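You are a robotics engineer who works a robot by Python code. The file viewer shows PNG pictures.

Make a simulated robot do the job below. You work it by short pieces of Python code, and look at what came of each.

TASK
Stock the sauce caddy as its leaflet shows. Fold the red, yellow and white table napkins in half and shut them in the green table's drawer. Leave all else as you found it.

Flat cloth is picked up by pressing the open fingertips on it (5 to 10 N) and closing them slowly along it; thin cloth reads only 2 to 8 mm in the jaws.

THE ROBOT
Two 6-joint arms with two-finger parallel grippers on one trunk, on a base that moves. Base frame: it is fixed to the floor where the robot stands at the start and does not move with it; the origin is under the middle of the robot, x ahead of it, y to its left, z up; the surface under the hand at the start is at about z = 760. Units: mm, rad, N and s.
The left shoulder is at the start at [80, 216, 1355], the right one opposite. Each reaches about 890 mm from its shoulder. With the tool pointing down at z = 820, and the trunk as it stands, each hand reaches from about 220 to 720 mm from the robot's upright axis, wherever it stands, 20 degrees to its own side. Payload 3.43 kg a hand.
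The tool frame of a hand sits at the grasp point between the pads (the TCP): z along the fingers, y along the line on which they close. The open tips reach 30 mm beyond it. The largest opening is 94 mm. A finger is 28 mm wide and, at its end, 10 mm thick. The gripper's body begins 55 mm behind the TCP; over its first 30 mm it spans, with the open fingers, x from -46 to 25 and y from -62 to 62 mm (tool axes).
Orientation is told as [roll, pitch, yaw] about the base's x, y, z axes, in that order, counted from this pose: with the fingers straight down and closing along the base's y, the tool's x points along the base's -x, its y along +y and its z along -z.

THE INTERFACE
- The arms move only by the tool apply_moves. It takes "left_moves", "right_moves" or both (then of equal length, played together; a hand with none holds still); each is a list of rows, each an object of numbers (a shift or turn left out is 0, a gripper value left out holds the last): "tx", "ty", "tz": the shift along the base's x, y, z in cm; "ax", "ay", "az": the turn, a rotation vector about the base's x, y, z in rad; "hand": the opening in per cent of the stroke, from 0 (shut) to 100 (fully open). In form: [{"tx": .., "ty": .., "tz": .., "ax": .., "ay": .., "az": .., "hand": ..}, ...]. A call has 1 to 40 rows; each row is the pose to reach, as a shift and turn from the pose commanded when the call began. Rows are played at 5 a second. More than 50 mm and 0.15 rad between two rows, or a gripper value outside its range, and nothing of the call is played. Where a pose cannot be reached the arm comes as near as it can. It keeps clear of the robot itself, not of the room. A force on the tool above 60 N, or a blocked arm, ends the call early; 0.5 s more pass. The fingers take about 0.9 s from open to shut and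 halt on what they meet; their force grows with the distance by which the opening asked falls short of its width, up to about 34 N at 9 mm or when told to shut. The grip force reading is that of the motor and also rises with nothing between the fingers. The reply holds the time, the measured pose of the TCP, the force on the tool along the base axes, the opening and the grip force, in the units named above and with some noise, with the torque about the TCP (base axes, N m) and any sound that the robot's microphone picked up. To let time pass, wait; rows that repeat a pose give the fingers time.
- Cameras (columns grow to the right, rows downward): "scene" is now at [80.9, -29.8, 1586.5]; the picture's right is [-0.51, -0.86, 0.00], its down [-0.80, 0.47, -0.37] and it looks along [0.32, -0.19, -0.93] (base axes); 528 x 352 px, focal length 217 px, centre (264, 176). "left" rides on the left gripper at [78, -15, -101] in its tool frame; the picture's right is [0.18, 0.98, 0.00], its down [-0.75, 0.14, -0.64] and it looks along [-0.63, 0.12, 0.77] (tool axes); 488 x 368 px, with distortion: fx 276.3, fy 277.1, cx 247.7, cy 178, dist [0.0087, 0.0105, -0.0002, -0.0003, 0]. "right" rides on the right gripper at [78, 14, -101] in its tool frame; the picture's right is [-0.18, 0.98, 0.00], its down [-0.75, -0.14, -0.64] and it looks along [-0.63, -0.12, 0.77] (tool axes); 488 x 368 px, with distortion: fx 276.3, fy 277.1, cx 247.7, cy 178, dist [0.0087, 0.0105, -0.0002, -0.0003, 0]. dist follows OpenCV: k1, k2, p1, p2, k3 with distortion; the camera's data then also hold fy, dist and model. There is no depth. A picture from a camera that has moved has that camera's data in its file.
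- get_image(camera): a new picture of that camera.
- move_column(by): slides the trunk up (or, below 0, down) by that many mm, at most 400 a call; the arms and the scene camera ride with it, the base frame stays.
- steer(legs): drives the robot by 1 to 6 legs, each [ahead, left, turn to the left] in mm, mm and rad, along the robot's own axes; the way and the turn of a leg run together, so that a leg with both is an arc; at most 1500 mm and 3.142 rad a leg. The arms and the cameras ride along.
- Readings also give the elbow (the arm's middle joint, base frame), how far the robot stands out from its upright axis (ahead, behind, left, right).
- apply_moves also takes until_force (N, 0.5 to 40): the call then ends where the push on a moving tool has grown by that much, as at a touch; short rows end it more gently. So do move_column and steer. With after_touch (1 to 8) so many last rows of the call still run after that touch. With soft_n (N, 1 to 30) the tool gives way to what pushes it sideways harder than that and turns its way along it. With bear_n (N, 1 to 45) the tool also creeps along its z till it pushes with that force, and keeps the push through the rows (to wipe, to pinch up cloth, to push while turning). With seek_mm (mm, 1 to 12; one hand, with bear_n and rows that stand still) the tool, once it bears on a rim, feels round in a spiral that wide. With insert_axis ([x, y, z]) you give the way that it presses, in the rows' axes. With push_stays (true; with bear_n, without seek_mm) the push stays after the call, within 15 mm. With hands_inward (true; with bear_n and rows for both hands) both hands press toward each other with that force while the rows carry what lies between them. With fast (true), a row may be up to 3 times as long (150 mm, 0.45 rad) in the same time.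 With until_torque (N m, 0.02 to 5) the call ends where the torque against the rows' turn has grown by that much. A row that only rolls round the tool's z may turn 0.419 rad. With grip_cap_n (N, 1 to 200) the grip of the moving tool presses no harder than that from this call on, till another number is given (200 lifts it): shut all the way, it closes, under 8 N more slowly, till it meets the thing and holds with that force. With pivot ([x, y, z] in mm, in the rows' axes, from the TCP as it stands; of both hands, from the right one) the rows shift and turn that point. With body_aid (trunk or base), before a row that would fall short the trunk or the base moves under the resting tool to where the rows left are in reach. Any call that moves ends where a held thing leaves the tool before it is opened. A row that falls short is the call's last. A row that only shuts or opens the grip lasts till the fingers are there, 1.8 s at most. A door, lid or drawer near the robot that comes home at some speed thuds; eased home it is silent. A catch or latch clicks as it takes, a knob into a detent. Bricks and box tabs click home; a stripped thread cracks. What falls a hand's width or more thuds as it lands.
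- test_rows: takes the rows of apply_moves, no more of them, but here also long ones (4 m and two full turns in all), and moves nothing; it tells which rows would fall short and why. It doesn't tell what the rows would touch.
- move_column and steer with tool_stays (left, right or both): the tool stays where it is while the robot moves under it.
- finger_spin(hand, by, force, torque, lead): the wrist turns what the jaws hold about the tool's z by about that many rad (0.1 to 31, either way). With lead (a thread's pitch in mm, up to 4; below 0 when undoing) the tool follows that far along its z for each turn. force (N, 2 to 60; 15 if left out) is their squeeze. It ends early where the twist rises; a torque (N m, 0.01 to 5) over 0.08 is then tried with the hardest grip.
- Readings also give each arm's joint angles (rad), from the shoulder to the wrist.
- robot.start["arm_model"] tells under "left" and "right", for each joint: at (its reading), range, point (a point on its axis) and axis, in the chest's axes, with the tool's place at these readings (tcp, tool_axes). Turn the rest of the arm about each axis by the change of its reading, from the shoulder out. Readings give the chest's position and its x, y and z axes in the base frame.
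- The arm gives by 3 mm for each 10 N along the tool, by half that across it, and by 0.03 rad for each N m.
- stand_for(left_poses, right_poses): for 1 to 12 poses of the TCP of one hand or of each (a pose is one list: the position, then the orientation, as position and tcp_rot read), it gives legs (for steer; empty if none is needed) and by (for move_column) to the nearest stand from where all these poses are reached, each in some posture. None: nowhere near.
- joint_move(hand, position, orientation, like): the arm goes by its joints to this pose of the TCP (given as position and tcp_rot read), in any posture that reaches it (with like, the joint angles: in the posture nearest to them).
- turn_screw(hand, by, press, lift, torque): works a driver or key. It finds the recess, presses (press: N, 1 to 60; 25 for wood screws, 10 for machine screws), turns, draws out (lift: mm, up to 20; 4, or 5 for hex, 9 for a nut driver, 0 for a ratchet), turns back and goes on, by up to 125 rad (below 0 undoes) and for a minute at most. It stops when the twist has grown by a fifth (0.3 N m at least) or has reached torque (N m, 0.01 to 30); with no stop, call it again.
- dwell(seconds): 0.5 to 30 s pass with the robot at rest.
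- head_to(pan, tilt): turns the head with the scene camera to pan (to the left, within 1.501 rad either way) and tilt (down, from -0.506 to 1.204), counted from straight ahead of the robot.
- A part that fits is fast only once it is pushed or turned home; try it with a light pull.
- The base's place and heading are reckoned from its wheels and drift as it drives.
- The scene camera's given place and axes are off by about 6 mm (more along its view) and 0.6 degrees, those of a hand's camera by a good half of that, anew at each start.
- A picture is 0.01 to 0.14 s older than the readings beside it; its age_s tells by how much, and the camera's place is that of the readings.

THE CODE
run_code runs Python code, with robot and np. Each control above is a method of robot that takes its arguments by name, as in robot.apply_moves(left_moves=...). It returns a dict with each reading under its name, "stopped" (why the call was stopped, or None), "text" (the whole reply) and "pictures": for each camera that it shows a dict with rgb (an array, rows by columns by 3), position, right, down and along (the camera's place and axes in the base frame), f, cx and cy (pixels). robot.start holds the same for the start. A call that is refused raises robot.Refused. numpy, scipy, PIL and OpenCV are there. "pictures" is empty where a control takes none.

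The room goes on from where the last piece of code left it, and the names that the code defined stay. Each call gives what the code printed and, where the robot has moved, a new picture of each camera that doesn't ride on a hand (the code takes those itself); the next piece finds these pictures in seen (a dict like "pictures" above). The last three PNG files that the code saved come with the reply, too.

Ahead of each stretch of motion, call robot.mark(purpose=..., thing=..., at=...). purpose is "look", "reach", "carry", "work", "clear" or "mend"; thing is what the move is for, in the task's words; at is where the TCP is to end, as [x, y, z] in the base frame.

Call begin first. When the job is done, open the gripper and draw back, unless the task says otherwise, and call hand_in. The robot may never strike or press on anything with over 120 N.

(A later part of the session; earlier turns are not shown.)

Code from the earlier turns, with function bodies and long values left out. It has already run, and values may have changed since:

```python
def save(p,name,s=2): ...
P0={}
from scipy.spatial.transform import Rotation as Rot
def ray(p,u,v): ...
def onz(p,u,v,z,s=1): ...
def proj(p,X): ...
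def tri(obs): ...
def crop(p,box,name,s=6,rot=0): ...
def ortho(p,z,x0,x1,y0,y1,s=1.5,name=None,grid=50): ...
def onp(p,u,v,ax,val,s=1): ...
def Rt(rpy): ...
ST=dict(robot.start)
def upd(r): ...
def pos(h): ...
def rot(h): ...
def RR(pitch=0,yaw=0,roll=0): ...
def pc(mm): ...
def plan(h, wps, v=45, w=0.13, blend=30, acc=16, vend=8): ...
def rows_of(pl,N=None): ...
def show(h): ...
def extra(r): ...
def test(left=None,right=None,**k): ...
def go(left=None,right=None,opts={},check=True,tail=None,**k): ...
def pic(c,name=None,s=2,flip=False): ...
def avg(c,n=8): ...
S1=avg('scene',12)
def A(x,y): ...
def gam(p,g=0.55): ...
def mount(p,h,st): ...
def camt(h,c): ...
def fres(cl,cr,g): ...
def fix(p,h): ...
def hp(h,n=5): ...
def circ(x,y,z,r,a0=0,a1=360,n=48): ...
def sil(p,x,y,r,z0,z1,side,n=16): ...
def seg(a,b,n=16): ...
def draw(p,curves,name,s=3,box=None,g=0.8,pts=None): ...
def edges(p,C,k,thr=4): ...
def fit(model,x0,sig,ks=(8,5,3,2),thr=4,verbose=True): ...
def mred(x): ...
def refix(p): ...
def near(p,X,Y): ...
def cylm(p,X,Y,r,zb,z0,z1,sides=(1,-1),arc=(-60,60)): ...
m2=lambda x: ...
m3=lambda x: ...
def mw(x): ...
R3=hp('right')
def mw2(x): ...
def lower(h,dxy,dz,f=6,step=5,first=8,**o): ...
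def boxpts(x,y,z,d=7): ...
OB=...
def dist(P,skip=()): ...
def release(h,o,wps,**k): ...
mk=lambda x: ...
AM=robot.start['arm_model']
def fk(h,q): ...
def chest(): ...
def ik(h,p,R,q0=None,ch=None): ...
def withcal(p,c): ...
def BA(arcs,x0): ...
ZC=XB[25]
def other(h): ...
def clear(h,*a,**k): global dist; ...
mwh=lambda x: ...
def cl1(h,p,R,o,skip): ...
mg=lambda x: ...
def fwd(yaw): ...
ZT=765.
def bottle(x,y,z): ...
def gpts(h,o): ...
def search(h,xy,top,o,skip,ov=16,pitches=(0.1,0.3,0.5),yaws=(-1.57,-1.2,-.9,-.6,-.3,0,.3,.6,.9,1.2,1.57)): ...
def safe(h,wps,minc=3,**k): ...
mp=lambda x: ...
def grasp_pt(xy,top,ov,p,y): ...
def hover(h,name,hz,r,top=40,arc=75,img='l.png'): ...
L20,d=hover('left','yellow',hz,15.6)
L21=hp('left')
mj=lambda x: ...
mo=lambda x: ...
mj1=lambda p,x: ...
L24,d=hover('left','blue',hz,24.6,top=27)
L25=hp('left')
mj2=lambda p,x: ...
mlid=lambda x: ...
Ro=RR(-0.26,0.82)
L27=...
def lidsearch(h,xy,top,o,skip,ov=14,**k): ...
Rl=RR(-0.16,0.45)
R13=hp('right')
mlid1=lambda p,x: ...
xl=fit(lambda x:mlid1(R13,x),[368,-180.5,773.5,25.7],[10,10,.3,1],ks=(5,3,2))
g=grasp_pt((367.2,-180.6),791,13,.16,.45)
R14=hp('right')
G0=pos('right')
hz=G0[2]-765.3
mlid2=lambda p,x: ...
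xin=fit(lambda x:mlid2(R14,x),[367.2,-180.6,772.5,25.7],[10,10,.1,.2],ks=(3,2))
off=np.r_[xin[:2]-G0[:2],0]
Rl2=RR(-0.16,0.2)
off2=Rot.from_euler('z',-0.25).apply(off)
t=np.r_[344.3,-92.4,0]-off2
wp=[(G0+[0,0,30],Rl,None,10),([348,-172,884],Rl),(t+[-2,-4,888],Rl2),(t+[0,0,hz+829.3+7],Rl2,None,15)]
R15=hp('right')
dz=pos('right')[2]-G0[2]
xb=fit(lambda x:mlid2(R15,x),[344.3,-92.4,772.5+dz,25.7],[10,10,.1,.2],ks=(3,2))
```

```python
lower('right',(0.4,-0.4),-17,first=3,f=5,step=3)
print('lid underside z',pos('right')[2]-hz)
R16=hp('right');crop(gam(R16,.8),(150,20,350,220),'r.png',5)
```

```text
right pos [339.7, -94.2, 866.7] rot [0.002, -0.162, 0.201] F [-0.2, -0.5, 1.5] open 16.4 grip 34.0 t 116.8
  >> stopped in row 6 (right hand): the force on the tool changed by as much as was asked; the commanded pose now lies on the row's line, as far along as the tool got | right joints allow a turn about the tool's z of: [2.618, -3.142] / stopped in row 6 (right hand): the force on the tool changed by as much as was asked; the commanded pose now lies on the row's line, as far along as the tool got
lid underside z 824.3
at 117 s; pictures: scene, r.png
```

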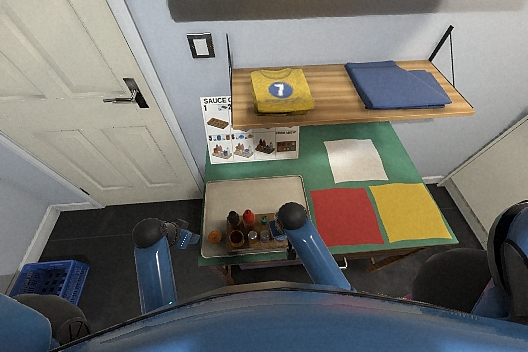

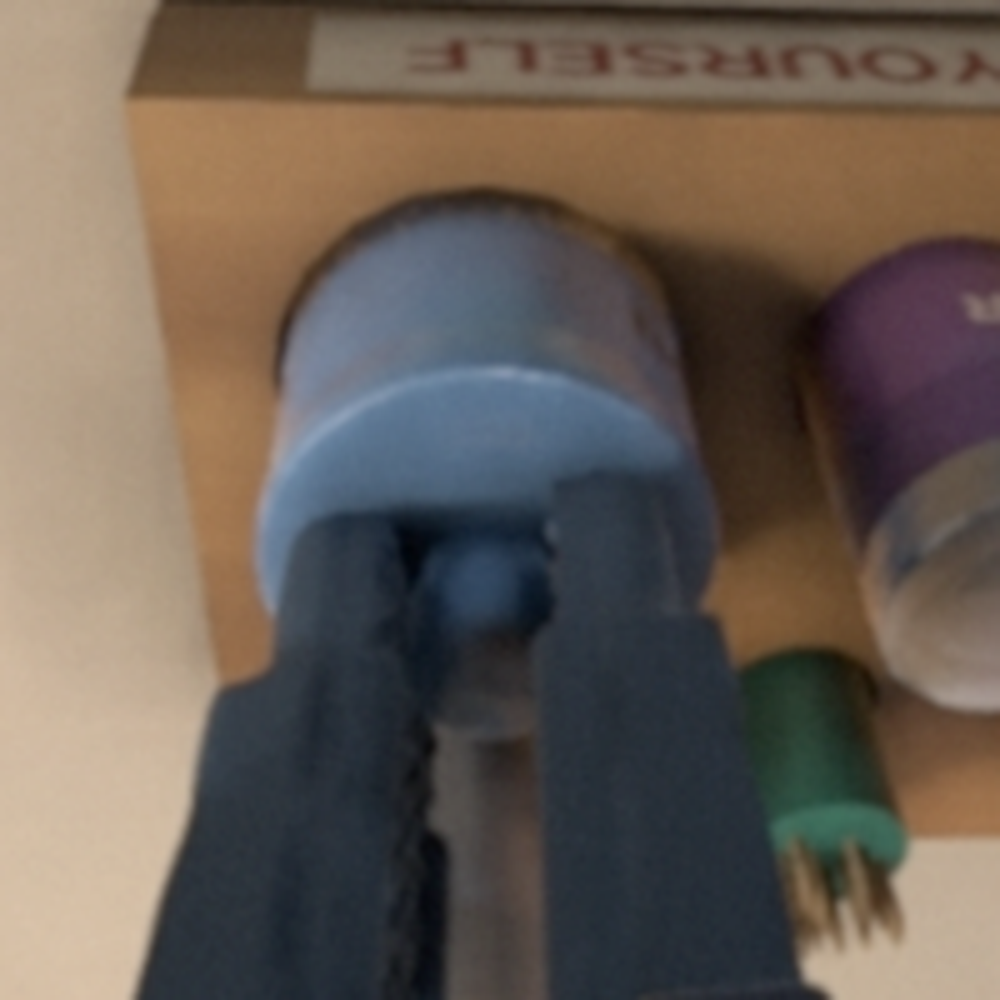

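```python
OB['blid']=[(344,-92.4,26,829,834),(344,-92.4,8.5,834,851)]
wp=[([337,-95,900],Rl2,pc(34)),([325,-170,912],RR(-0.2,0.15),pc(50)),([335,-270,900],RR(-0.2,0.0),pc(60))]
safe('right',wp,start=(pos('right'),Rl2,pc(30)),blend=[18,30],minc=0)
robot.mark(purpose='clear',thing='blue jar lid',at=[335,-270,900])
release('right',30,wp,blend=[18,30],v=38)
mo=lambda x:[(L27,circ(x[0],x[1],x[2],x[3],60,250,24)),(R3,circ(x[0],x[1],x[2],x[3],-30,180,24))]
xl=fit(mo,[373,154,773.5,25.7],[10,10,.5,.5],ks=(8,5,3,2))
OB['olid']=[(xl[0],xl[1],26,ZT,774.5),(xl[0],xl[1],8.5,774.5,792)]
Rm=RR(-0.16,-0.55);g=grasp_pt(xl,791,12.5,.16,-.55)
wp=[(g+[-6,6,36],Rm,pc(38))]
safe('left',wp+[(g,Rm,pc(32))],minc=1)
robot.mark(purpose='reach',thing='orange jar lid',at=list(map(float,g)))
go(left=wp,v=30)
L28=hp('left')
xl=fit(lambda x:mlid1(L28,x),xl,[10,10,.3,1],ks=(5,3,2))
draw(L28,[circ(*xl),circ(xl[0],xl[1],791,8.3),circ(xl[0],xl[1],774,8.3),circ(346.4,67.3,829.3,24.7)],'l.png',3)
```

```text
finger-blid 1 at [340. -94. 867.]; finger-bjar 6 at [340. -94. 867.]; finger-purple 18 at [339. -94. 871.]; finger-white 23 at [340. -94. 867.]
right pos [335.3, -270.9, 899.9] rot [0.005, -0.199, 0.0] F [-0.2, 3.2, -0.6] open 60.2 grip 0.1 t 119.4
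  >> None | right joints allow a turn about the tool's z of: [3.142, -2.618]
fit [371.81 155.73 771.59  26.38] n 52 med res 0.26
finger-olid 2 at [369. 158. 808.]; finger-table 16 at [369. 158. 808.]; finger-caddy 20 at [369. 158. 808.]; body-black 20 at [369. 158. 808.]
left pos [362.5, 164.2, 844.3] rot [0.004, -0.164, -0.553] F [-1.7, 0.9, 0.1] open 38.2 grip 0.0 t 120.6
  >> None | left joints allow a turn about the tool's z of: [2.618, -3.316]
fit [371.75 155.43 771.58  25.88] n 28 med res 0.13
at 121 s; pictures: scene, l.png
```

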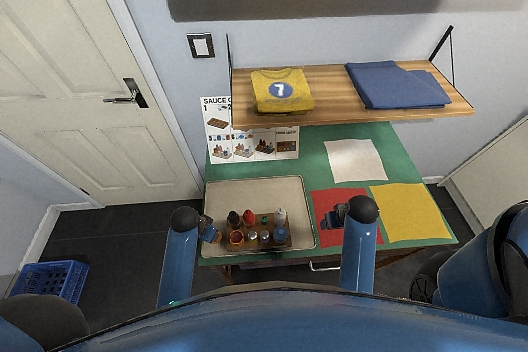

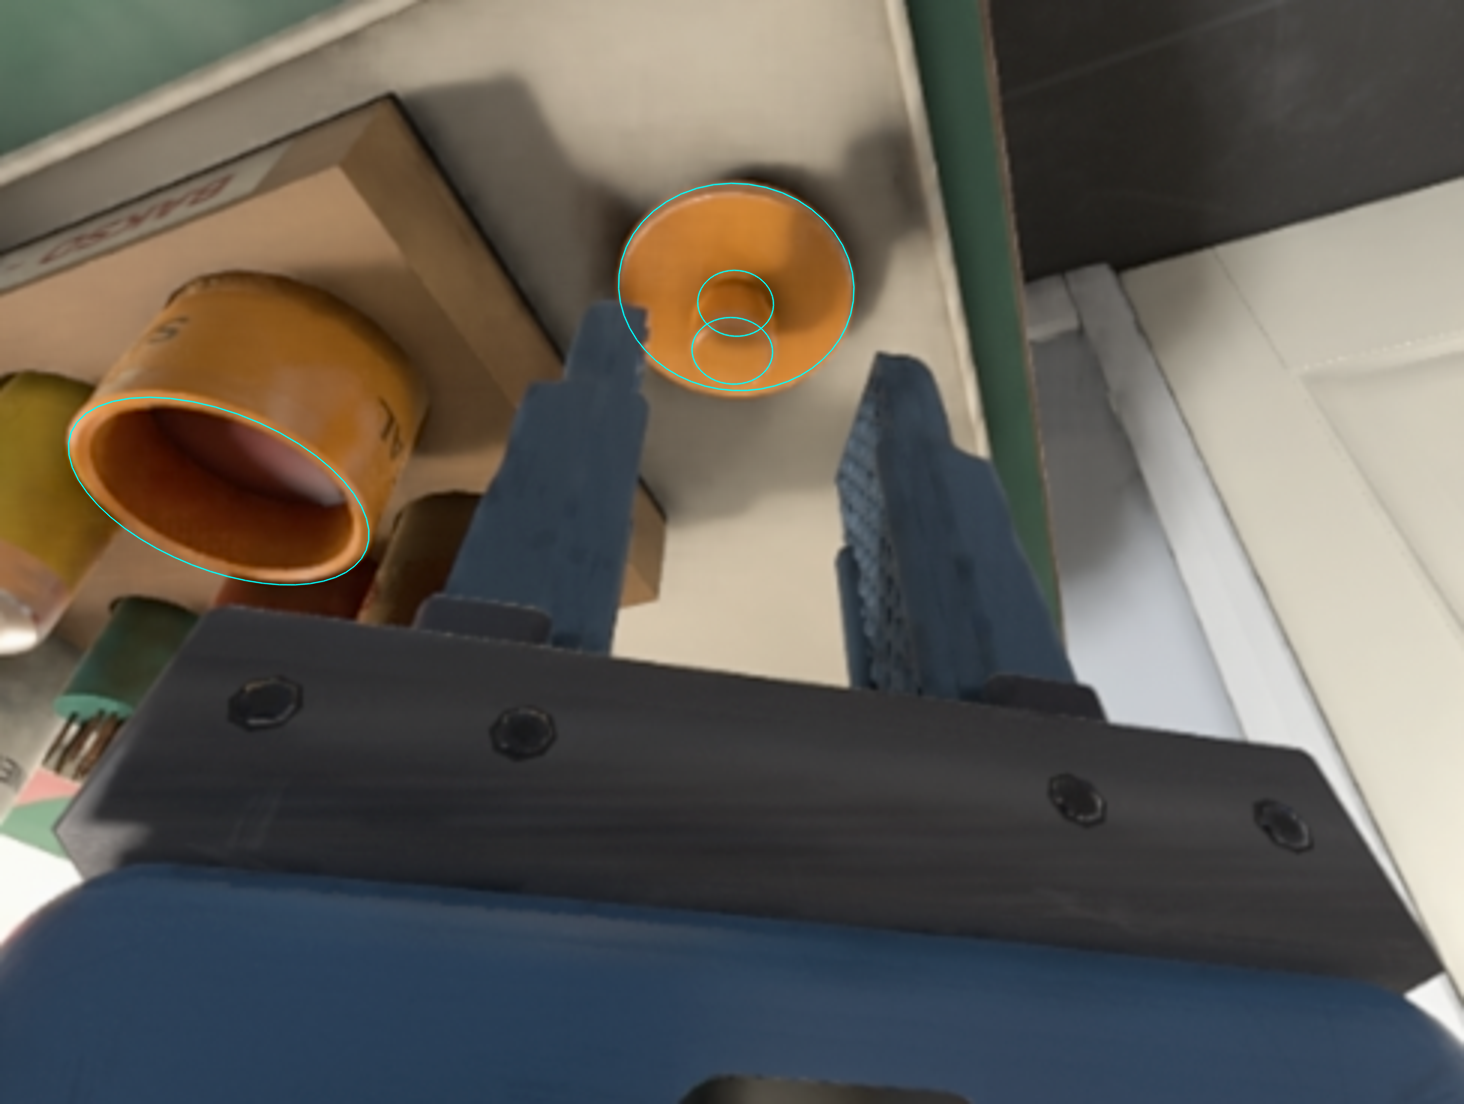

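```python
c0=np.array([372.1,155.2])
g=grasp_pt(c0,791,13,.16,-.55)
go(left=[(g+[0,0,14],Rm,pc(34)),(g,Rm,pc(30))],v=22,tail=0,opts=dict(grip_cap_n=200))
L29=hp('left');G0=pos('left');hz=G0[2]-765.3
off=np.r_[fwd(-.55)[:2]*((c0-G0[:2])@fwd(-.55)[:2]),0];print(off,hz)
Rm2=RR(-0.16,-0.25)
off2=Rot.from_euler('z',0.3).apply(off);t=np.r_[346.3,67.3,0]-off2
wp=[(G0+[0,0,30],Rm,None,10),([350,148,884],Rm),(t+[-2,4,888],Rm2),(t+[0,0,hz+829.3+7],Rm2,None,15)]
safe('left',wp,skip=('olid','table'),held=(8,hz),blend=25,minc=5)
assert 14<ST['left_opening']<20
robot.mark(purpose='carry',thing='orange jar lid',at=list(map(float,t+[0,0,hz+825])))
r=go(left=wp,blend=25,v=24,acc=6)
L30=hp('left');dz=pos('left')[2]-G0[2];c=pos('left')+off2
draw(L29,[circ(*c0,774,25.8)],'a.png',4,(150,20,350,210))
draw(L30,[circ(c[0],c[1],774+dz,25.8),circ(346.3,67.3,829.3,24.7),circ(346.3,67.3,ZC,26)],'l.png',5,(150,0,350,210));print(c)
```

```text
left pos [368.6, 156.6, 807.5] rot [-0.002, -0.154, -0.545] F [-0.9, -0.9, 0.2] open 16.3 grip 34.5 t 122.1
  >> None | left joints allow a turn about the tool's z of: [2.618, -3.316]
[ 3.17 -1.94  0.  ] 42.200000000000045
held-ojar 7 at [343.  68. 878.]; finger-ojar 17 at [343.  68. 878.]; body-black 19 at [369. 157. 808.]; finger-black 22 at [343.  68. 878.]; finger-yellow 25 at [343.  68. 878.]
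left pos [342.8, 68.7, 878.5] rot [-0.005, -0.166, -0.257] F [0.3, -0.3, 0.5] open 16.3 grip 34.1 t 124.7
  >> None | left joints allow a turn about the tool's z of: [3.142, -2.618]
[346.4   67.78 878.5 ]
at 125 s; pictures: scene, a.png, l.png
```

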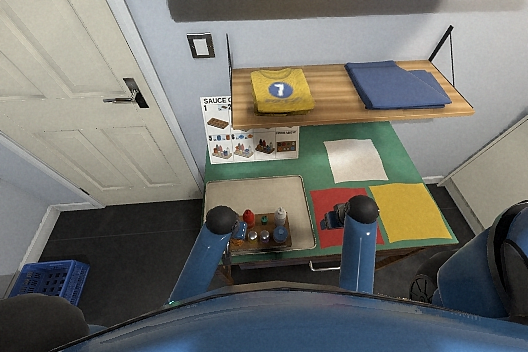

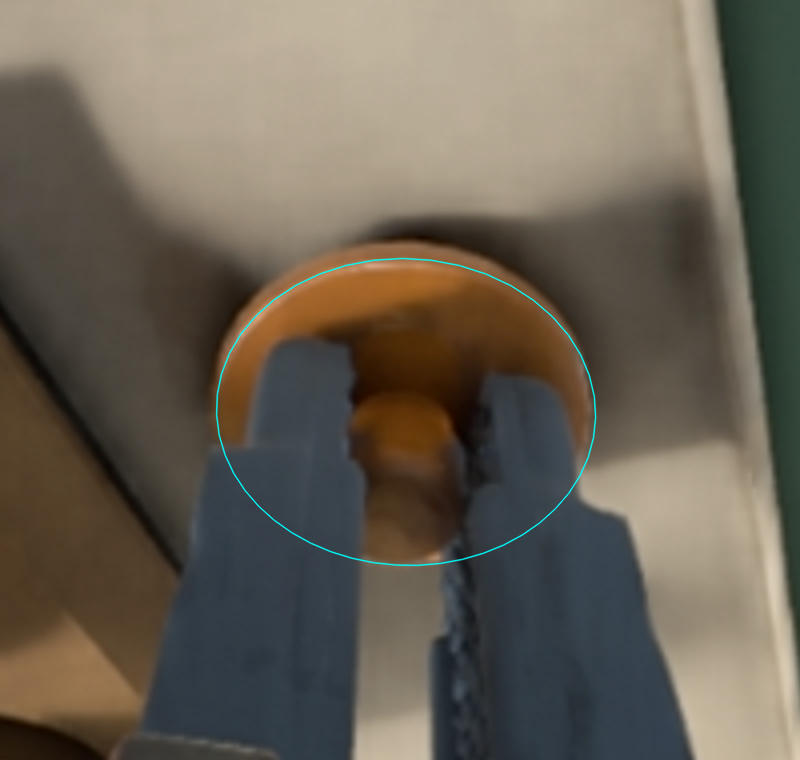

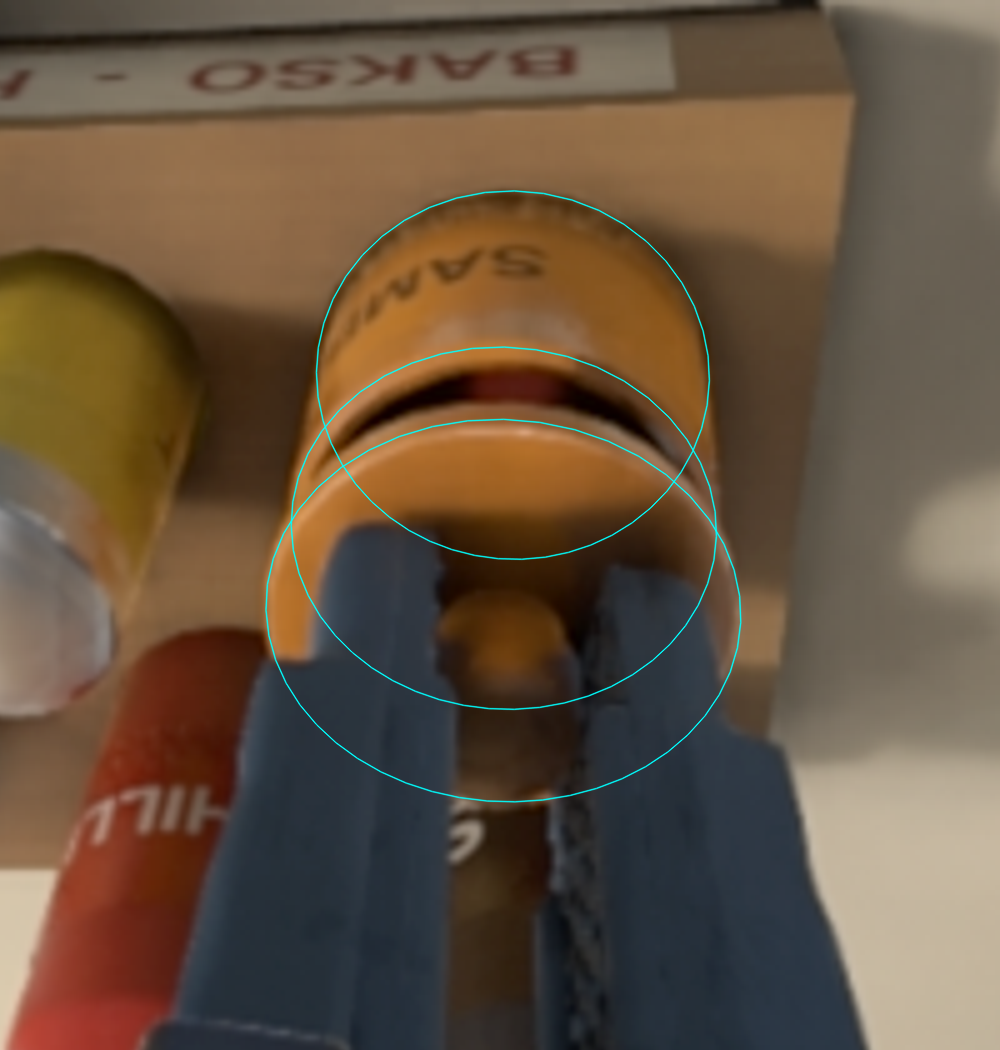

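```python
lower('left',(0.0,-0.4),-17,first=3,f=5,step=3)
print('lid underside z',pos('left')[2]-hz)
L31=hp('left');crop(gam(L31,.8),(150,20,350,220),'l.png',4)
R17=hp('right');save(gam(R17,.8),'r.png',2)
```

```text
left pos [342.6, 67.6, 866.4] rot [-0.003, -0.166, -0.257] F [-0.2, 0.1, 0.5] open 16.3 grip 34.1 t 126.6
  >> stopped in row 6 (left hand): the force on the tool changed by as much as was asked; the commanded pose now lies on the row's line, as far along as the tool got | left joints allow a turn about the tool's z of: [3.142, -2.618] / stopped in row 6 (left hand): the force on the tool changed by as much as was asked; the commanded pose now lies on the row's line, as far along as the tool got
lid underside z 824.1999999999999
at 127 s; pictures: scene, l.png, r.png
```

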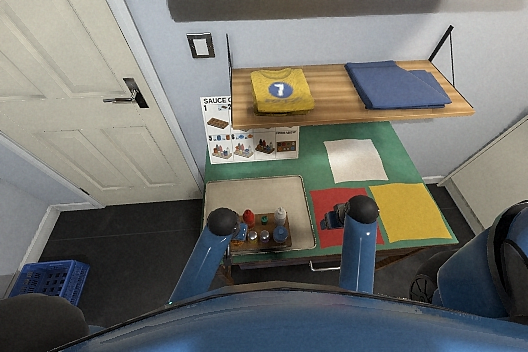

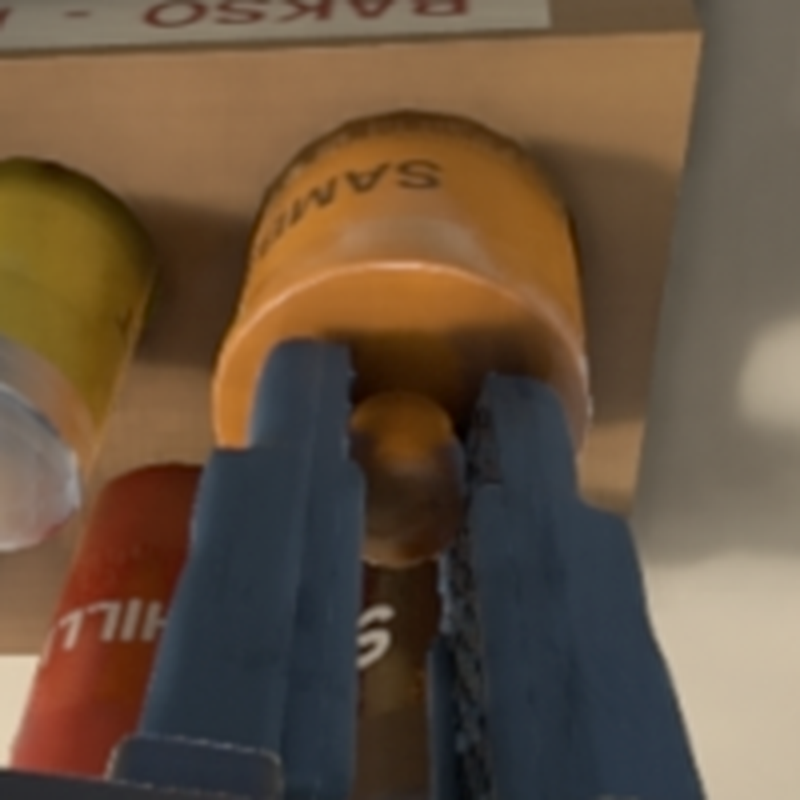

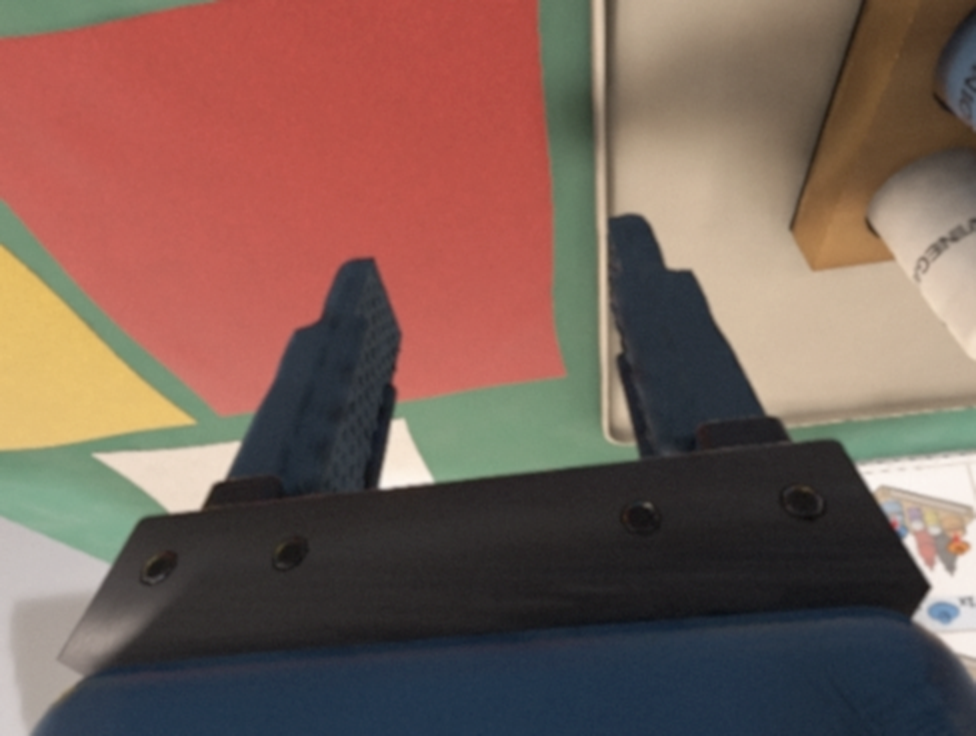

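```python
OB['olid']=[(346.3,67.3,26,829,834),(346.3,67.3,8.5,834,851)]
print('handle L corner',tri([(L20,368,374,3),(L21,338,417,3),(L25,82,3,2),(S1,937,810,3)]))
print('handle R corner',tri([(L20,352,528,3),(L21,331,566,3),(L24,28,182,3),(S1,1037,803,3)]))
crop(gam(S1,.6),(190,245,470,300),'a.png',6)
crop(gam(P0['right'],.6),(0,0,488,90),'b.png',3)
for h,y in(('right',-216),('right',-60)):
  for z in(700,800,950):
    for x in(200,120,40):
        for R in (RR(0,0),RR(0.6,0)):
            d=(np.array([x,y,z])-pos(h))/10;a=(R*rot(h).inv()).as_rotvec()
            t=robot.test_rows(right_moves=[dict(tx=d[0],ty=d[1],tz=d[2],ax=a[0],ay=a[1],az=a[2])])['text']
            print(x,y,z,R.as_euler('xyz')[1].round(1),t[:170])
```

```text
handle L corner (array([ 233.02, -210.94,  685.38]), [2.7, 2.4, 6.0, 1.4])
handle R corner (array([ 230.41, -344.82,  679.31]), [0.7, 0.0, 1.5, 1.6])
200 -216 700 0.0 every row is in reach
200 -216 700 0.6 every row is in reach
120 -216 700 0.0 every row is in reach
120 -216 700 0.6 every row is in reach
40 -216 700 0.0 right hand would fall short: row 1 (row 1: the arm would meet the robot's body; short by 258.0 mm and 0.14 rad; another posture of the arm reaches the last pose; with bod
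40 -216 700 0.6 every row is in reach
200 -216 800 0.0 every row is in reach
200 -216 800 0.6 right hand would fall short: row 1 (row 1: joint 5 at its end (1 is at the shoulder); short by 97.0 mm and 0.454 rad; the last pose is in reach with the trunk moved by 10
120 -216 800 0.0 every row is in reach
120 -216 800 0.6 right hand would fall short: row 1 (row 1: joint 5 at its end (1 is at the shoulder); short by 100.0 mm and 0.332 rad; the last pose is in reach with the trunk moved by 5
40 -216 800 0.0 right hand would fall short: row 1 (row 1: the arm would meet the robot's body; short by 225.0 mm and 0.157 rad; another posture of the arm reaches the last pose; with bo
40 -216 800 0.6 every row is in reach
200 -216 950 0.0 right hand would fall short: row 1 (row 1: joint 3, 5 at its end (1 is at the shoulder); short by 56.0 mm and 0.07 rad; the last pose is in reach with the trunk moved by 
200 -216 950 0.6 right hand would fall short: row 1 (row 1: joint 5 at its end (1 is at the shoulder); short by 124.0 mm and 0.663 rad; the last pose is in reach with the trunk moved by -
120 -216 950 0.0 right hand would fall short: row 1 (row 1: joint 3 at its end (1 is at the shoulder); short by 126.0 mm and 0.122 rad; the last pose is in reach with the trunk moved by 1
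120 -216 950 0.6 right hand would fall short: row 1 (row 1: joint 5 at its end (1 is at the shoulder); short by 179.0 mm and 0.646 rad; the last pose is in reach with the trunk moved by -
40 -216 950 0.0 right hand would fall short: row 1 (row 1: the arm would meet the robot's body; short by 208.0 mm and 0.14 rad; the last pose is in reach with the trunk moved by 150.0 mm
40 -216 950 0.6 right hand would fall short: row 1 (row 1: joint 5 at its end (1 is at the shoulder); short by 232.0 mm and 0.628 rad; the last pose is in reach with the trunk moved by 1
200 -60 700 0.0 every row is in reach
200 -60 700 0.6 every row is in reach
120 -60 700 0.0 right hand would fall short: row 1 (row 1: the arm would meet the robot's body; short by 134.0 mm and 0.07 rad; no clear posture reaches the last pose from here; it does 
120 -60 700 0.6 right hand would fall short: row 1 (row 1: the arm would meet the robot's body; short by 4.0 mm and 0.017 rad; the last pose is in reach with the trunk moved by 100.0 mm;
40 -60 700 0.0 right hand would fall short: row 1 (row 1: the arm would meet the robot's body; short by 167.0 mm and 0.087 rad; no clear posture reaches the last pose from here; it does
40 -60 700 0.6 right hand would fall short: row 1 (row 1: the arm would meet the robot's body; short by 158.0 mm and 0.297 rad; no clear posture reaches the last pose from here; it does
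200 -60 800 0.0 every row is in reach
200 -60 800 0.6 right hand would fall short: row 1 (row 1: joint 5 at its end (1 is at the shoulder); short by 145.0 mm and 0.436 rad; the last pose is in reach with the trunk moved by 5
120 -60 800 0.0 right hand would fall short: row 1 (row 1: the arm would meet the robot's body; short by 118.0 mm and 0.07 rad; no clear posture reaches the last pose from here; it does 
120 -60 800 0.6 right hand would fall short: row 1 (row 1: joint 5 at its end (1 is at the shoulder); short by 123.0 mm and 0.314 rad; no clear posture reaches the last pose from here; i
40 -60 800 0.0 right hand would fall short: row 1 (row 1: the arm would meet the robot's body; short by 151.0 mm and 0.07 rad; no clear posture reaches the last pose from here; it does 
40 -60 800 0.6 right hand would fall short: row 1 (row 1: the arm would meet the robot's body; short by 144.0 mm and 0.297 rad; no clear posture reaches the last pose from here; it does
200 -60 950 0.0 right hand would fall short: row 1 (row 1: joint 3, 5 at its end (1 is at the shoulder); short by 93.0 mm and 0.087 rad; the last pose is in reach with the trunk moved by
200 -60 950 0.6 right hand would fall short: row 1 (row 1: joint 5 at its end (1 is at the shoulder); short by 202.0 mm and 0.646 rad; no clear posture reaches the last pose from here; i
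120 -60 950 0.0 right hand would fall short: row 1 (row 1: joint 3 at its end (1 is at the shoulder); short by 164.0 mm and 0.105 rad; no clear posture reaches the last pose from here; i
120 -60 950 0.6 right hand would fall short: row 1 (row 1: joint 5 at its end (1 is at the shoulder); short by 238.0 mm and 0.628 rad; no clear posture reaches the last pose from here; i
40 -60 950 0.0 right hand would fall short: row 1 (row 1: joint 3 at its end (1 is at the shoulder); short by 241.0 mm and 0.122 rad; no clear posture reaches the last pose from here; i
40 -60 950 0.6 right hand would fall short: row 1 (row 1: joint 5 at its end (1 is at the shoulder); short by 274.0 mm and 0.611 rad; no clear posture reaches the last pose from here; i
at 127 s; pictures: scene, a.png, b.png
```

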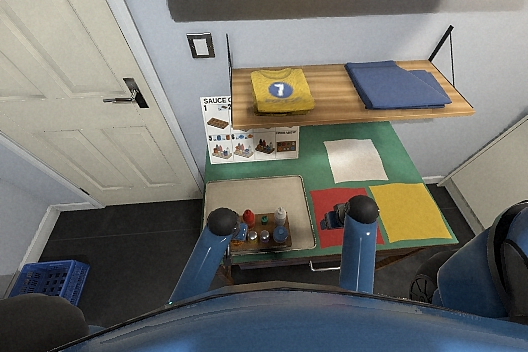

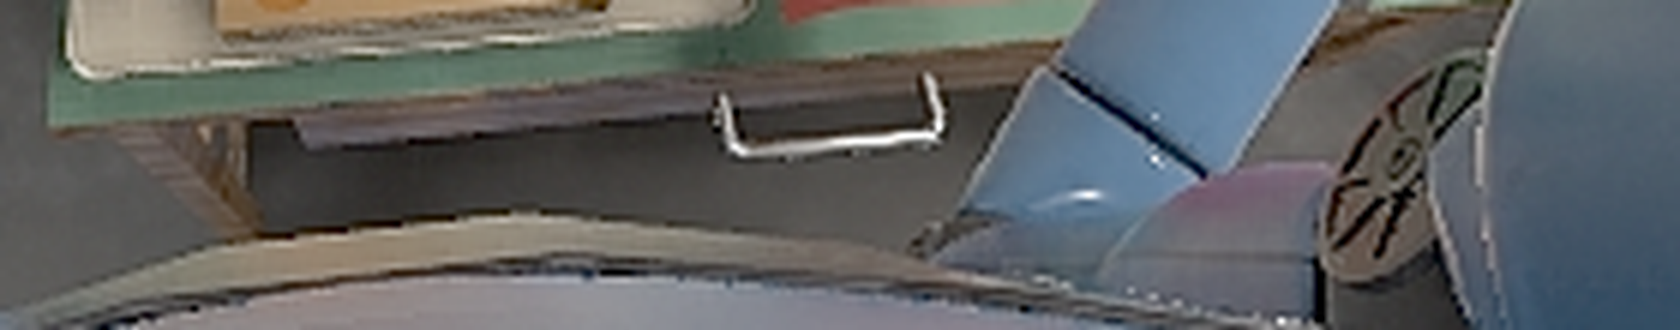

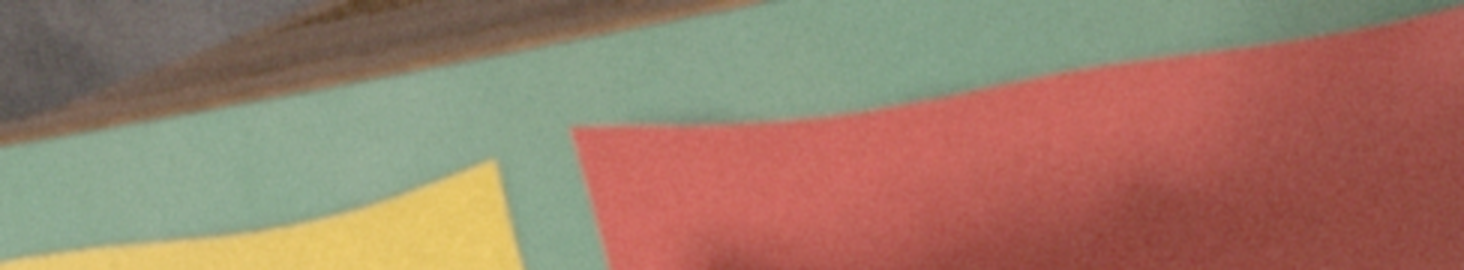

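```python
wp=[([340,68,900],Rm2,pc(34)),([330,120,925],RR(-0.3,-0.5),pc(45)),([335,190,925],RR(-0.35,-0.8),pc(50))]
safe('left',wp,start=(pos('left'),Rm2,pc(30)),blend=[18,30],minc=0)
robot.mark(purpose='clear',thing='orange jar lid',at=[335,190,925])
release('left',30,wp,blend=[18,30],v=38)
S3=avg('scene',8);L32=hp('left')
robot.mark(purpose='look',thing='floor beside the green table',at=[335,190,925])
upd(robot.head_to(pan=-1.45,tilt=0.85))
S4=pic('scene','s.png',3)
print('cabinet',onz(S1,1318,552,0,3),onz(S1,1430,670,0,3),'leg',onz(S1,692,850,0,3))
crop(S3,(190,165,330,275),'a.png',9);crop(gam(L32,.8),(0,0,488,368),'l.png',2,180)
```

```text
finger-olid 1 at [343.  68. 866.]; finger-ojar 5 at [343.  68. 866.]; finger-yellow 16 at [342.  68. 871.]; finger-black 22 at [343.  68. 866.]; body-black 24 at [343.  68. 866.]
left pos [334.9, 190.7, 924.8] rot [0.0, -0.351, -0.798] F [-0.1, 0.9, 0.4] open 49.3 grip 0.0 t 129.1
  >> None | left joints allow a turn about the tool's z of: [2.094, -3.665]
cabinet [  894.66 -1594.14     0.  ] [  531.5  -1692.19     0.  ] leg [303.8  197.67   0.  ]
at 131 s; pictures: scene, s.png, a.png, l.png
```

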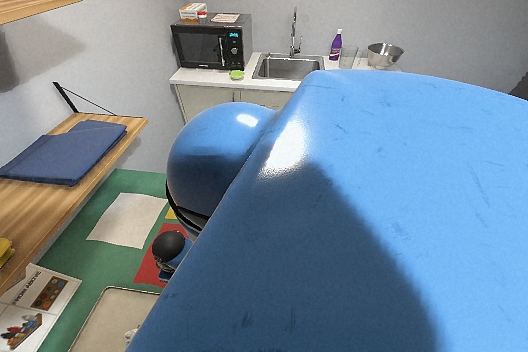

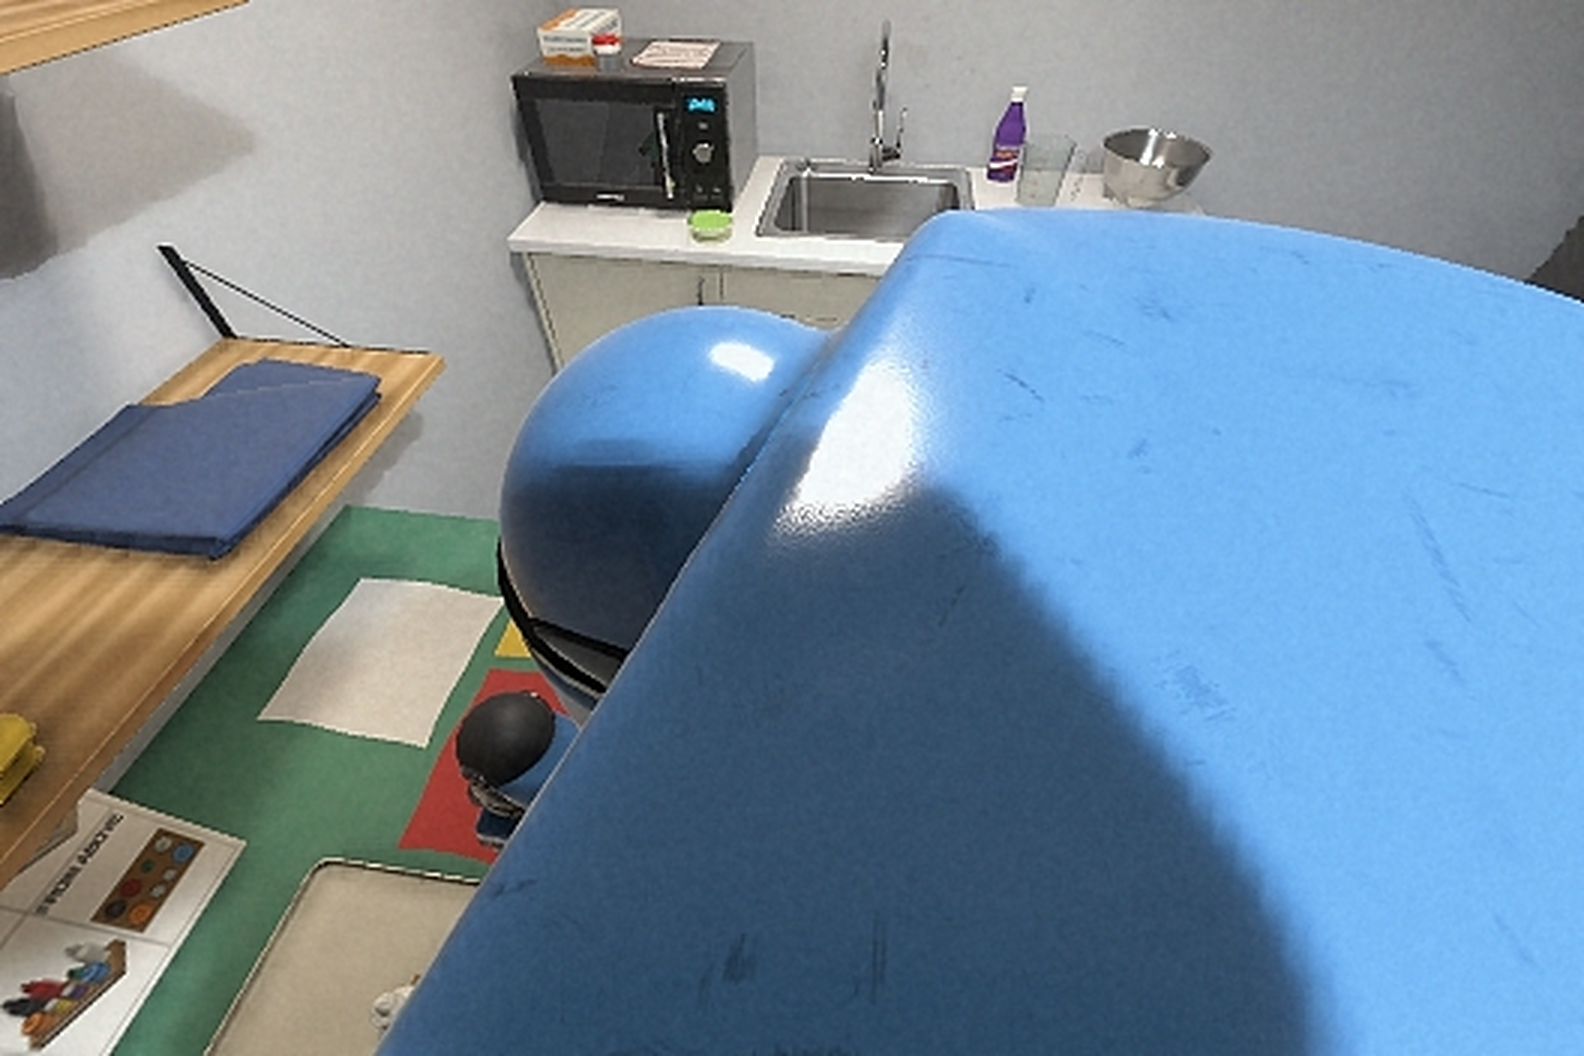

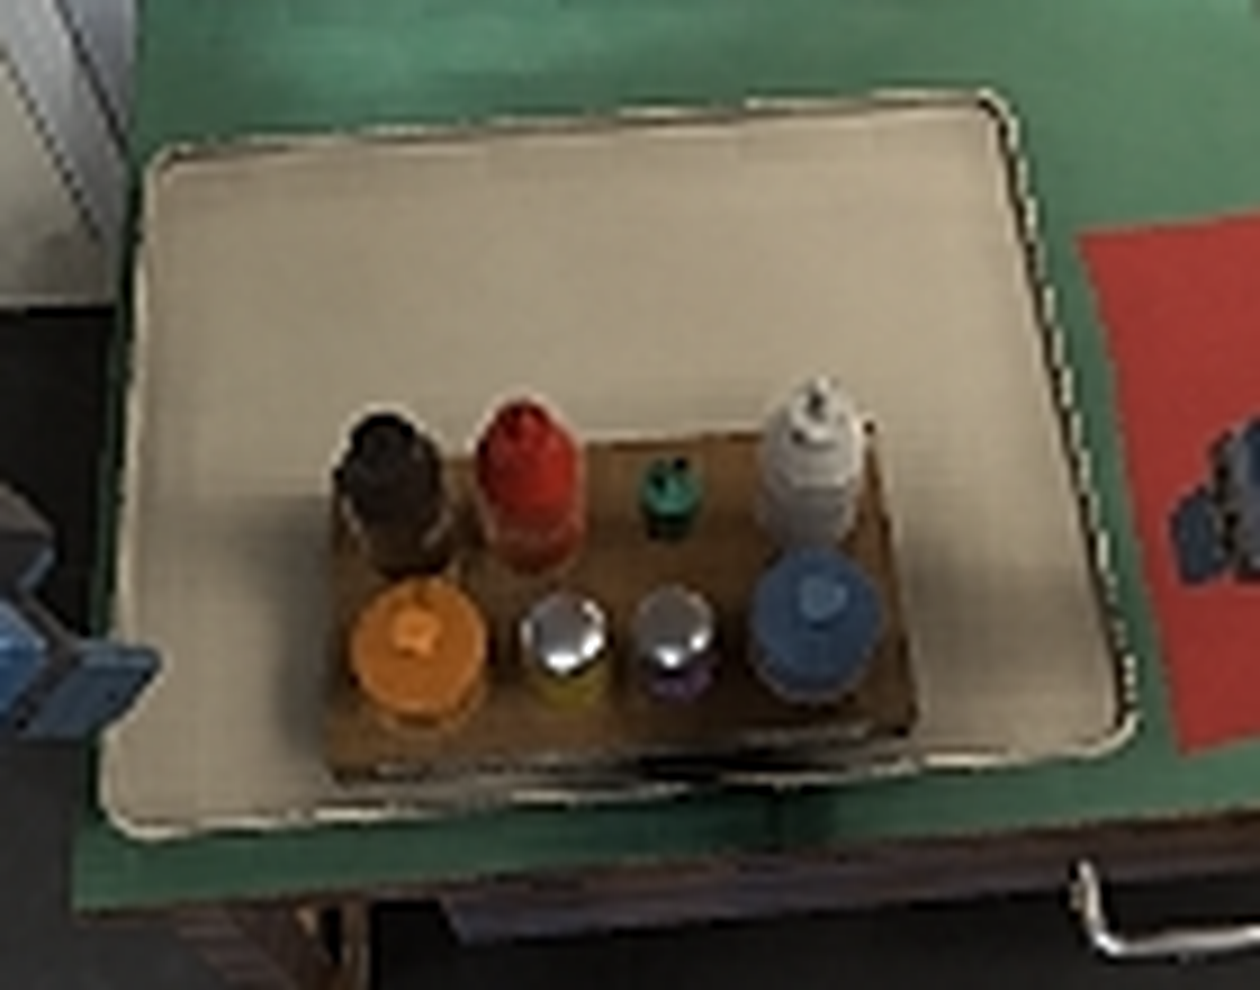

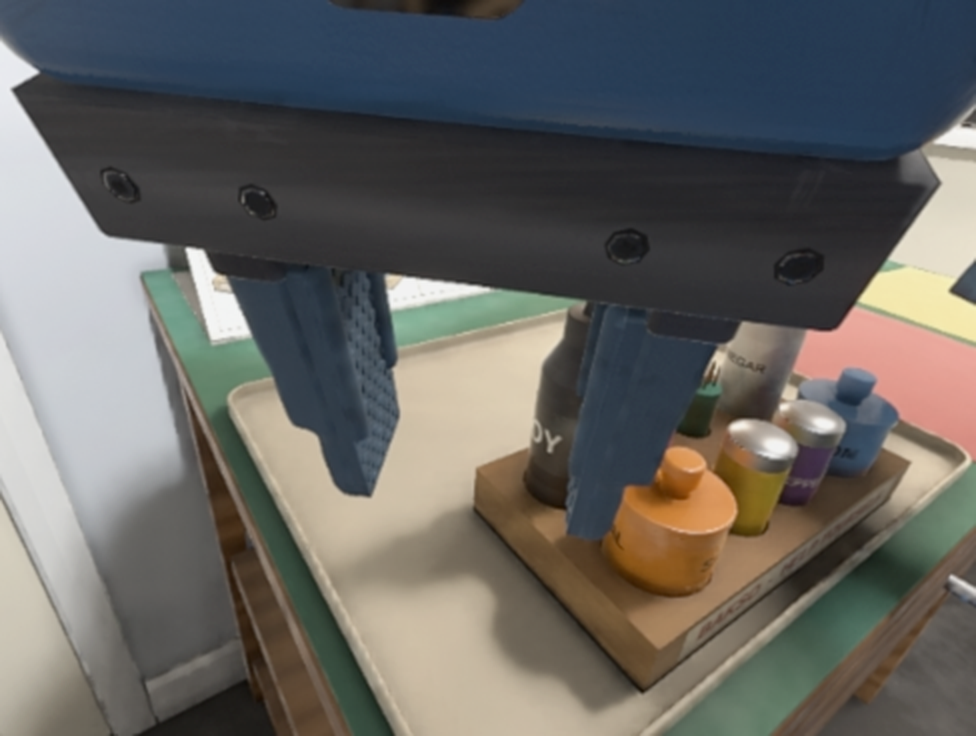

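```python
def RT(tilt,yaw,lean=0): return Rot.from_euler('y',-tilt)*RR(-lean,yaw)
H=np.pi/2
def margin(h,q):
    rg=np.array(AM[h]['range']);m=np.minimum(q-rg[:,0],rg[:,1]-q);m[2]=9;return m.min().round(2),int(m.argmin())
Q0={'left':[-0.3,0.3,0,1.5,0,-1.7,-1.2],'right':[-0.3,0.3,0,1.5,0,-1.7,1.2]}
poses=[('hdl0','left',(224,-278,694),RT(.55,-H)),('hdl1','left',(0,-276,696),RT(.2,-H)),
('redL','left',(417,-282,791),RT(0,-H)),('redR','right',(417,-462,791),RT(0,H)),
('yelL','left',(411,-553,791),RT(0,-H)),('yelR','right',(411,-733,791),RT(0,H)),
('yelLup','left',(400,-553,920),RT(0.2,-H)),
('upL','left',(240,-350,915),RT(.2,-H)),('upR','right',(240,-530,915),RT(.2,H)),
('inL','left',(110,-350,685),RT(0,-H)),('inR','right',(110,-530,685),RT(0,H)),
('whiteL','left',(585,-420,785),RR(-.6,0)),('whiteR','right',(585,-590,785),RR(-.6,0))]
for bx,by,dz in((-170,-480,-60),(-170,-500,-100),(-150,-470,-60)):
    print(bx,by,dz)
    for n,h,p,R in poses:
        q,e,pp=ik(h,p,R,q0=Q0[h],ch=(np.array([bx,by,1355.+dz]),np.eye(3)));print('  ',n,round(e),margin(h,q),q,'elbow',pp[3].round())
```

```text
-170 -480 -60
   hdl0 0 (np.float64(0.73), 3) [-0.07 -0.39 -0.    1.83 -0.04 -0.9  -1.49] elbow [-193. -257.  946.]
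   hdl1 0 (np.float64(0.32), 1) [-0.23 -0.83 -0.    2.11 -0.05 -1.09 -1.32] elbow [-326. -208. 1024.]
   redL 0 (np.float64(0.28), 5) [-0.03  0.44  0.    1.29 -0.   -1.73 -1.54] elbow [  98. -271.  983.]
   redR 0 (np.float64(0.4), 5) [-0.43  0.62 -0.    0.99  0.   -1.61 -1.14] elbow [ 127. -595. 1021.]
   yelL 0 (np.float64(0.47), 5) [-0.52  0.7  -0.    0.84 -0.   -1.54 -1.05] elbow [ 137. -395. 1042.]
   yelR 0 (np.float64(0.27), 5) [ 0.07  0.43 -0.    1.31  0.   -1.74 -1.65] elbow [  92. -709.  980.]
   yelLup 0 (np.float64(0.15), 5) [-0.57  0.59  0.    1.43 -0.11 -1.85 -1.04] elbow [ 105. -390. 1015.]
   upL 0 (np.float64(-0.1), 5) [-0.29  0.01 -0.    2.29 -0.07 -2.1  -1.32] elbow [ -52. -276.  933.]
   upR 0 (np.float64(-0.09), 5) [-0.52  0.09 -0.    2.19 -0.11 -2.1  -1.12] elbow [ -31. -662.  937.]
   inL 0 (np.float64(0.49), 5) [-0.4  -0.37 -0.    1.89 -0.   -1.52 -1.17] elbow [-180. -226.  944.]
   inR 0 (np.float64(0.46), 5) [-0.69 -0.26  0.    1.8   0.   -1.54 -0.88] elbow [-134. -732.  935.]
   whiteL 0 (np.float64(0.54), 3) [-0.27  0.77 -0.    0.57 -0.22 -0.77  0.38] elbow [ 179. -339. 1062.]
   whiteR 0 (np.float64(0.67), 3) [-0.19  0.7   0.    0.71 -0.14 -0.82  0.25] elbow [ 167. -647. 1042.]
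-170 -500 -100
   hdl0 0 (np.float64(0.59), 3) [ 0.03 -0.41  0.    1.97  0.02 -1.01 -1.61] elbow [-200. -288.  908.]
   hdl1 0 (np.float64(0.28), 1) [ 0.17 -0.87 -0.    2.25  0.04 -1.18 -1.75] elbow [-341. -326.  994.]
   redL 0 (np.float64(0.16), 5) [ 0.    0.45  0.    1.39 -0.   -1.85 -1.58] elbow [ 101. -283.  945.]
   redR 0 (np.float64(0.29), 5) [-0.46  0.64  0.    1.07  0.   -1.71 -1.11] elbow [ 131. -605.  988.]
   yelL 0 (np.float64(0.3), 5) [-0.49  0.65  0.    1.06 -0.   -1.71 -1.08] elbow [ 129. -402.  989.]
   yelR 0 (np.float64(0.15), 5) [ 0.03  0.44 -0.    1.42  0.   -1.86 -1.61] elbow [  96. -722.  942.]
   yelLup 0 (np.float64(0.03), 5) [-0.54  0.61  0.    1.54 -0.11 -1.97 -1.08] elbow [ 113. -406.  979.]
   upL 0 (np.float64(-0.24), 5) [-0.22  0.08 -0.    2.37 -0.06 -2.25 -1.39] elbow [ -28. -298.  897.]
   upR 0 (np.float64(-0.22), 5) [-0.57  0.18 -0.    2.22 -0.14 -2.23 -1.09] elbow [  -4. -660.  906.]
   inL 0 (np.float64(0.37), 5) [-0.32 -0.4   0.    2.04 -0.   -1.63 -1.25] elbow [-193. -250.  907.]
   inR 0 (np.float64(0.33), 5) [-0.75 -0.23 -0.    1.9   0.   -1.67 -0.82] elbow [-124. -747.  894.]
   whiteL 0 (np.float64(0.82), 3) [-0.24  0.69 -0.    0.86 -0.16 -0.97  0.29] elbow [ 162. -345.  999.]
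   whiteR 0 (np.float64(0.84), 3) [-0.22  0.68 -0.    0.87 -0.15 -0.97  0.27] elbow [ 160. -659.  997.]
-150 -470 -60
   hdl0 0 (np.float64(0.7), 3) [-0.13 -0.44 -0.    1.86 -0.09 -0.88 -1.41] elbow [-190. -239.  951.]
   hdl1 0 (np.float64(0.28), 1) [-0.63 -0.87  0.    2.12 -0.13 -1.09 -0.88] elbow [-274. -104. 1033.]
   redL 0 (np.float64(0.25), 5) [-0.06  0.38  0.    1.38 -0.   -1.76 -1.51] elbow [  99. -264.  973.]
   redR 0 (np.float64(0.34), 5) [-0.43  0.53 -0.    1.13  0.   -1.67 -1.14] elbow [ 126. -595. 1002.]
   yelL 0 (np.float64(0.42), 5) [-0.56  0.65 -0.    0.94 -0.   -1.58 -1.02] elbow [ 141. -385. 1029.]
   yelR 0 (np.float64(0.24), 5) [ 0.1   0.37 -0.    1.4   0.   -1.77 -1.67] elbow [  94. -702.  970.]
   yelLup 0 (np.float64(0.13), 5) [-0.61  0.56 -0.    1.49 -0.12 -1.88 -1.01] elbow [ 114. -382. 1008.]
   upL 0 (np.float64(-0.1), 5) [-0.34 -0.03  0.    2.33 -0.08 -2.11 -1.28] elbow [ -47. -263.  932.]
   upR 0 (np.float64(-0.11), 5) [-0.52  0.03  0.    2.26 -0.12 -2.11 -1.12] elbow [ -29. -662.  934.]
   inL 0 (np.float64(0.5), 5) [-0.49 -0.41  0.    1.91 -0.   -1.5  -1.08] elbow [-168. -202.  948.]
   inR 0 (np.float64(0.48), 5) [-0.71 -0.32 -0.    1.85  0.   -1.53 -0.86] elbow [-129. -736.  939.]
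   whiteL 0 (np.float64(0.72), 3) [-0.3   0.67 -0.    0.76 -0.22 -0.86  0.39] elbow [ 174. -329. 1035.]
   whiteR 0 (np.float64(0.86), 3) [-0.18  0.6   0.    0.89 -0.13 -0.9   0.22] elbow [ 160. -645. 1016.]
at 131 s; pictures: none, as the robot has not moved
```

```python
robot.mark(purpose='reach',thing="green table's drawer",at=[165,-300,925])
upd(robot.head_to(pan=0.0,tilt=1.0))
r=upd(robot.steer(legs=[[-172,-490,0]]));print(r['text'])
S5=avg('scene',10);save(S5,'s.png',3)
L33=hp('left');save(gam(L33,.7),'l.png',2)
ortho(S5,761,100,900,-850,150,1.3,'o.png')
```

```text
time: 137.0
left_position: [160.7, -300.0, 924.4]
left_tcp_rot: [0.0, -0.349, -0.792]
left_wrist_force: [-1.2, -0.2, 1.0]
left_moment: [0.27, -0.16, 0.03]
left_opening: 49.3
left_gripper_force: 0.0
left_joint angles: [0.119, -0.354, 0.0, 2.41, 0.281, -1.826, -0.81]
left_elbow: [-185.0, -287.0, 1003.0]
right_position: [162.2, -760.7, 900.2]
right_tcp_rot: [0.0, -0.199, 0.002]
right_wrist_force: [-0.8, -1.7, -1.5]
right_moment: [0.23, -0.24, 0.12]
right_opening: 60.2
right_gripper_force: 0.1
right_joint angles: [0.251, -0.328, 0.0, 2.335, 0.052, -1.815, -0.234]
right_elbow: [-173.0, -687.0, 1000.0]
trunk travel left (down, up): [-687.0, 153.0]
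robot x, y, heading: [-171.4, -492.3, -0.002]
stands out: [380.0, 390.0, 340.0, 350.0]
chest position: [-173.4, -490.6, 1355.1]
chest axes: [[1.0, 0.0025, -0.0006], [-0.0025, 1.0, -0.0013], [0.0006, 0.0013, 1.0]]
head pan, tilt: [-0.002, 0.998]
at 137 s; pictures: scene, s.png, l.png, o.png
```

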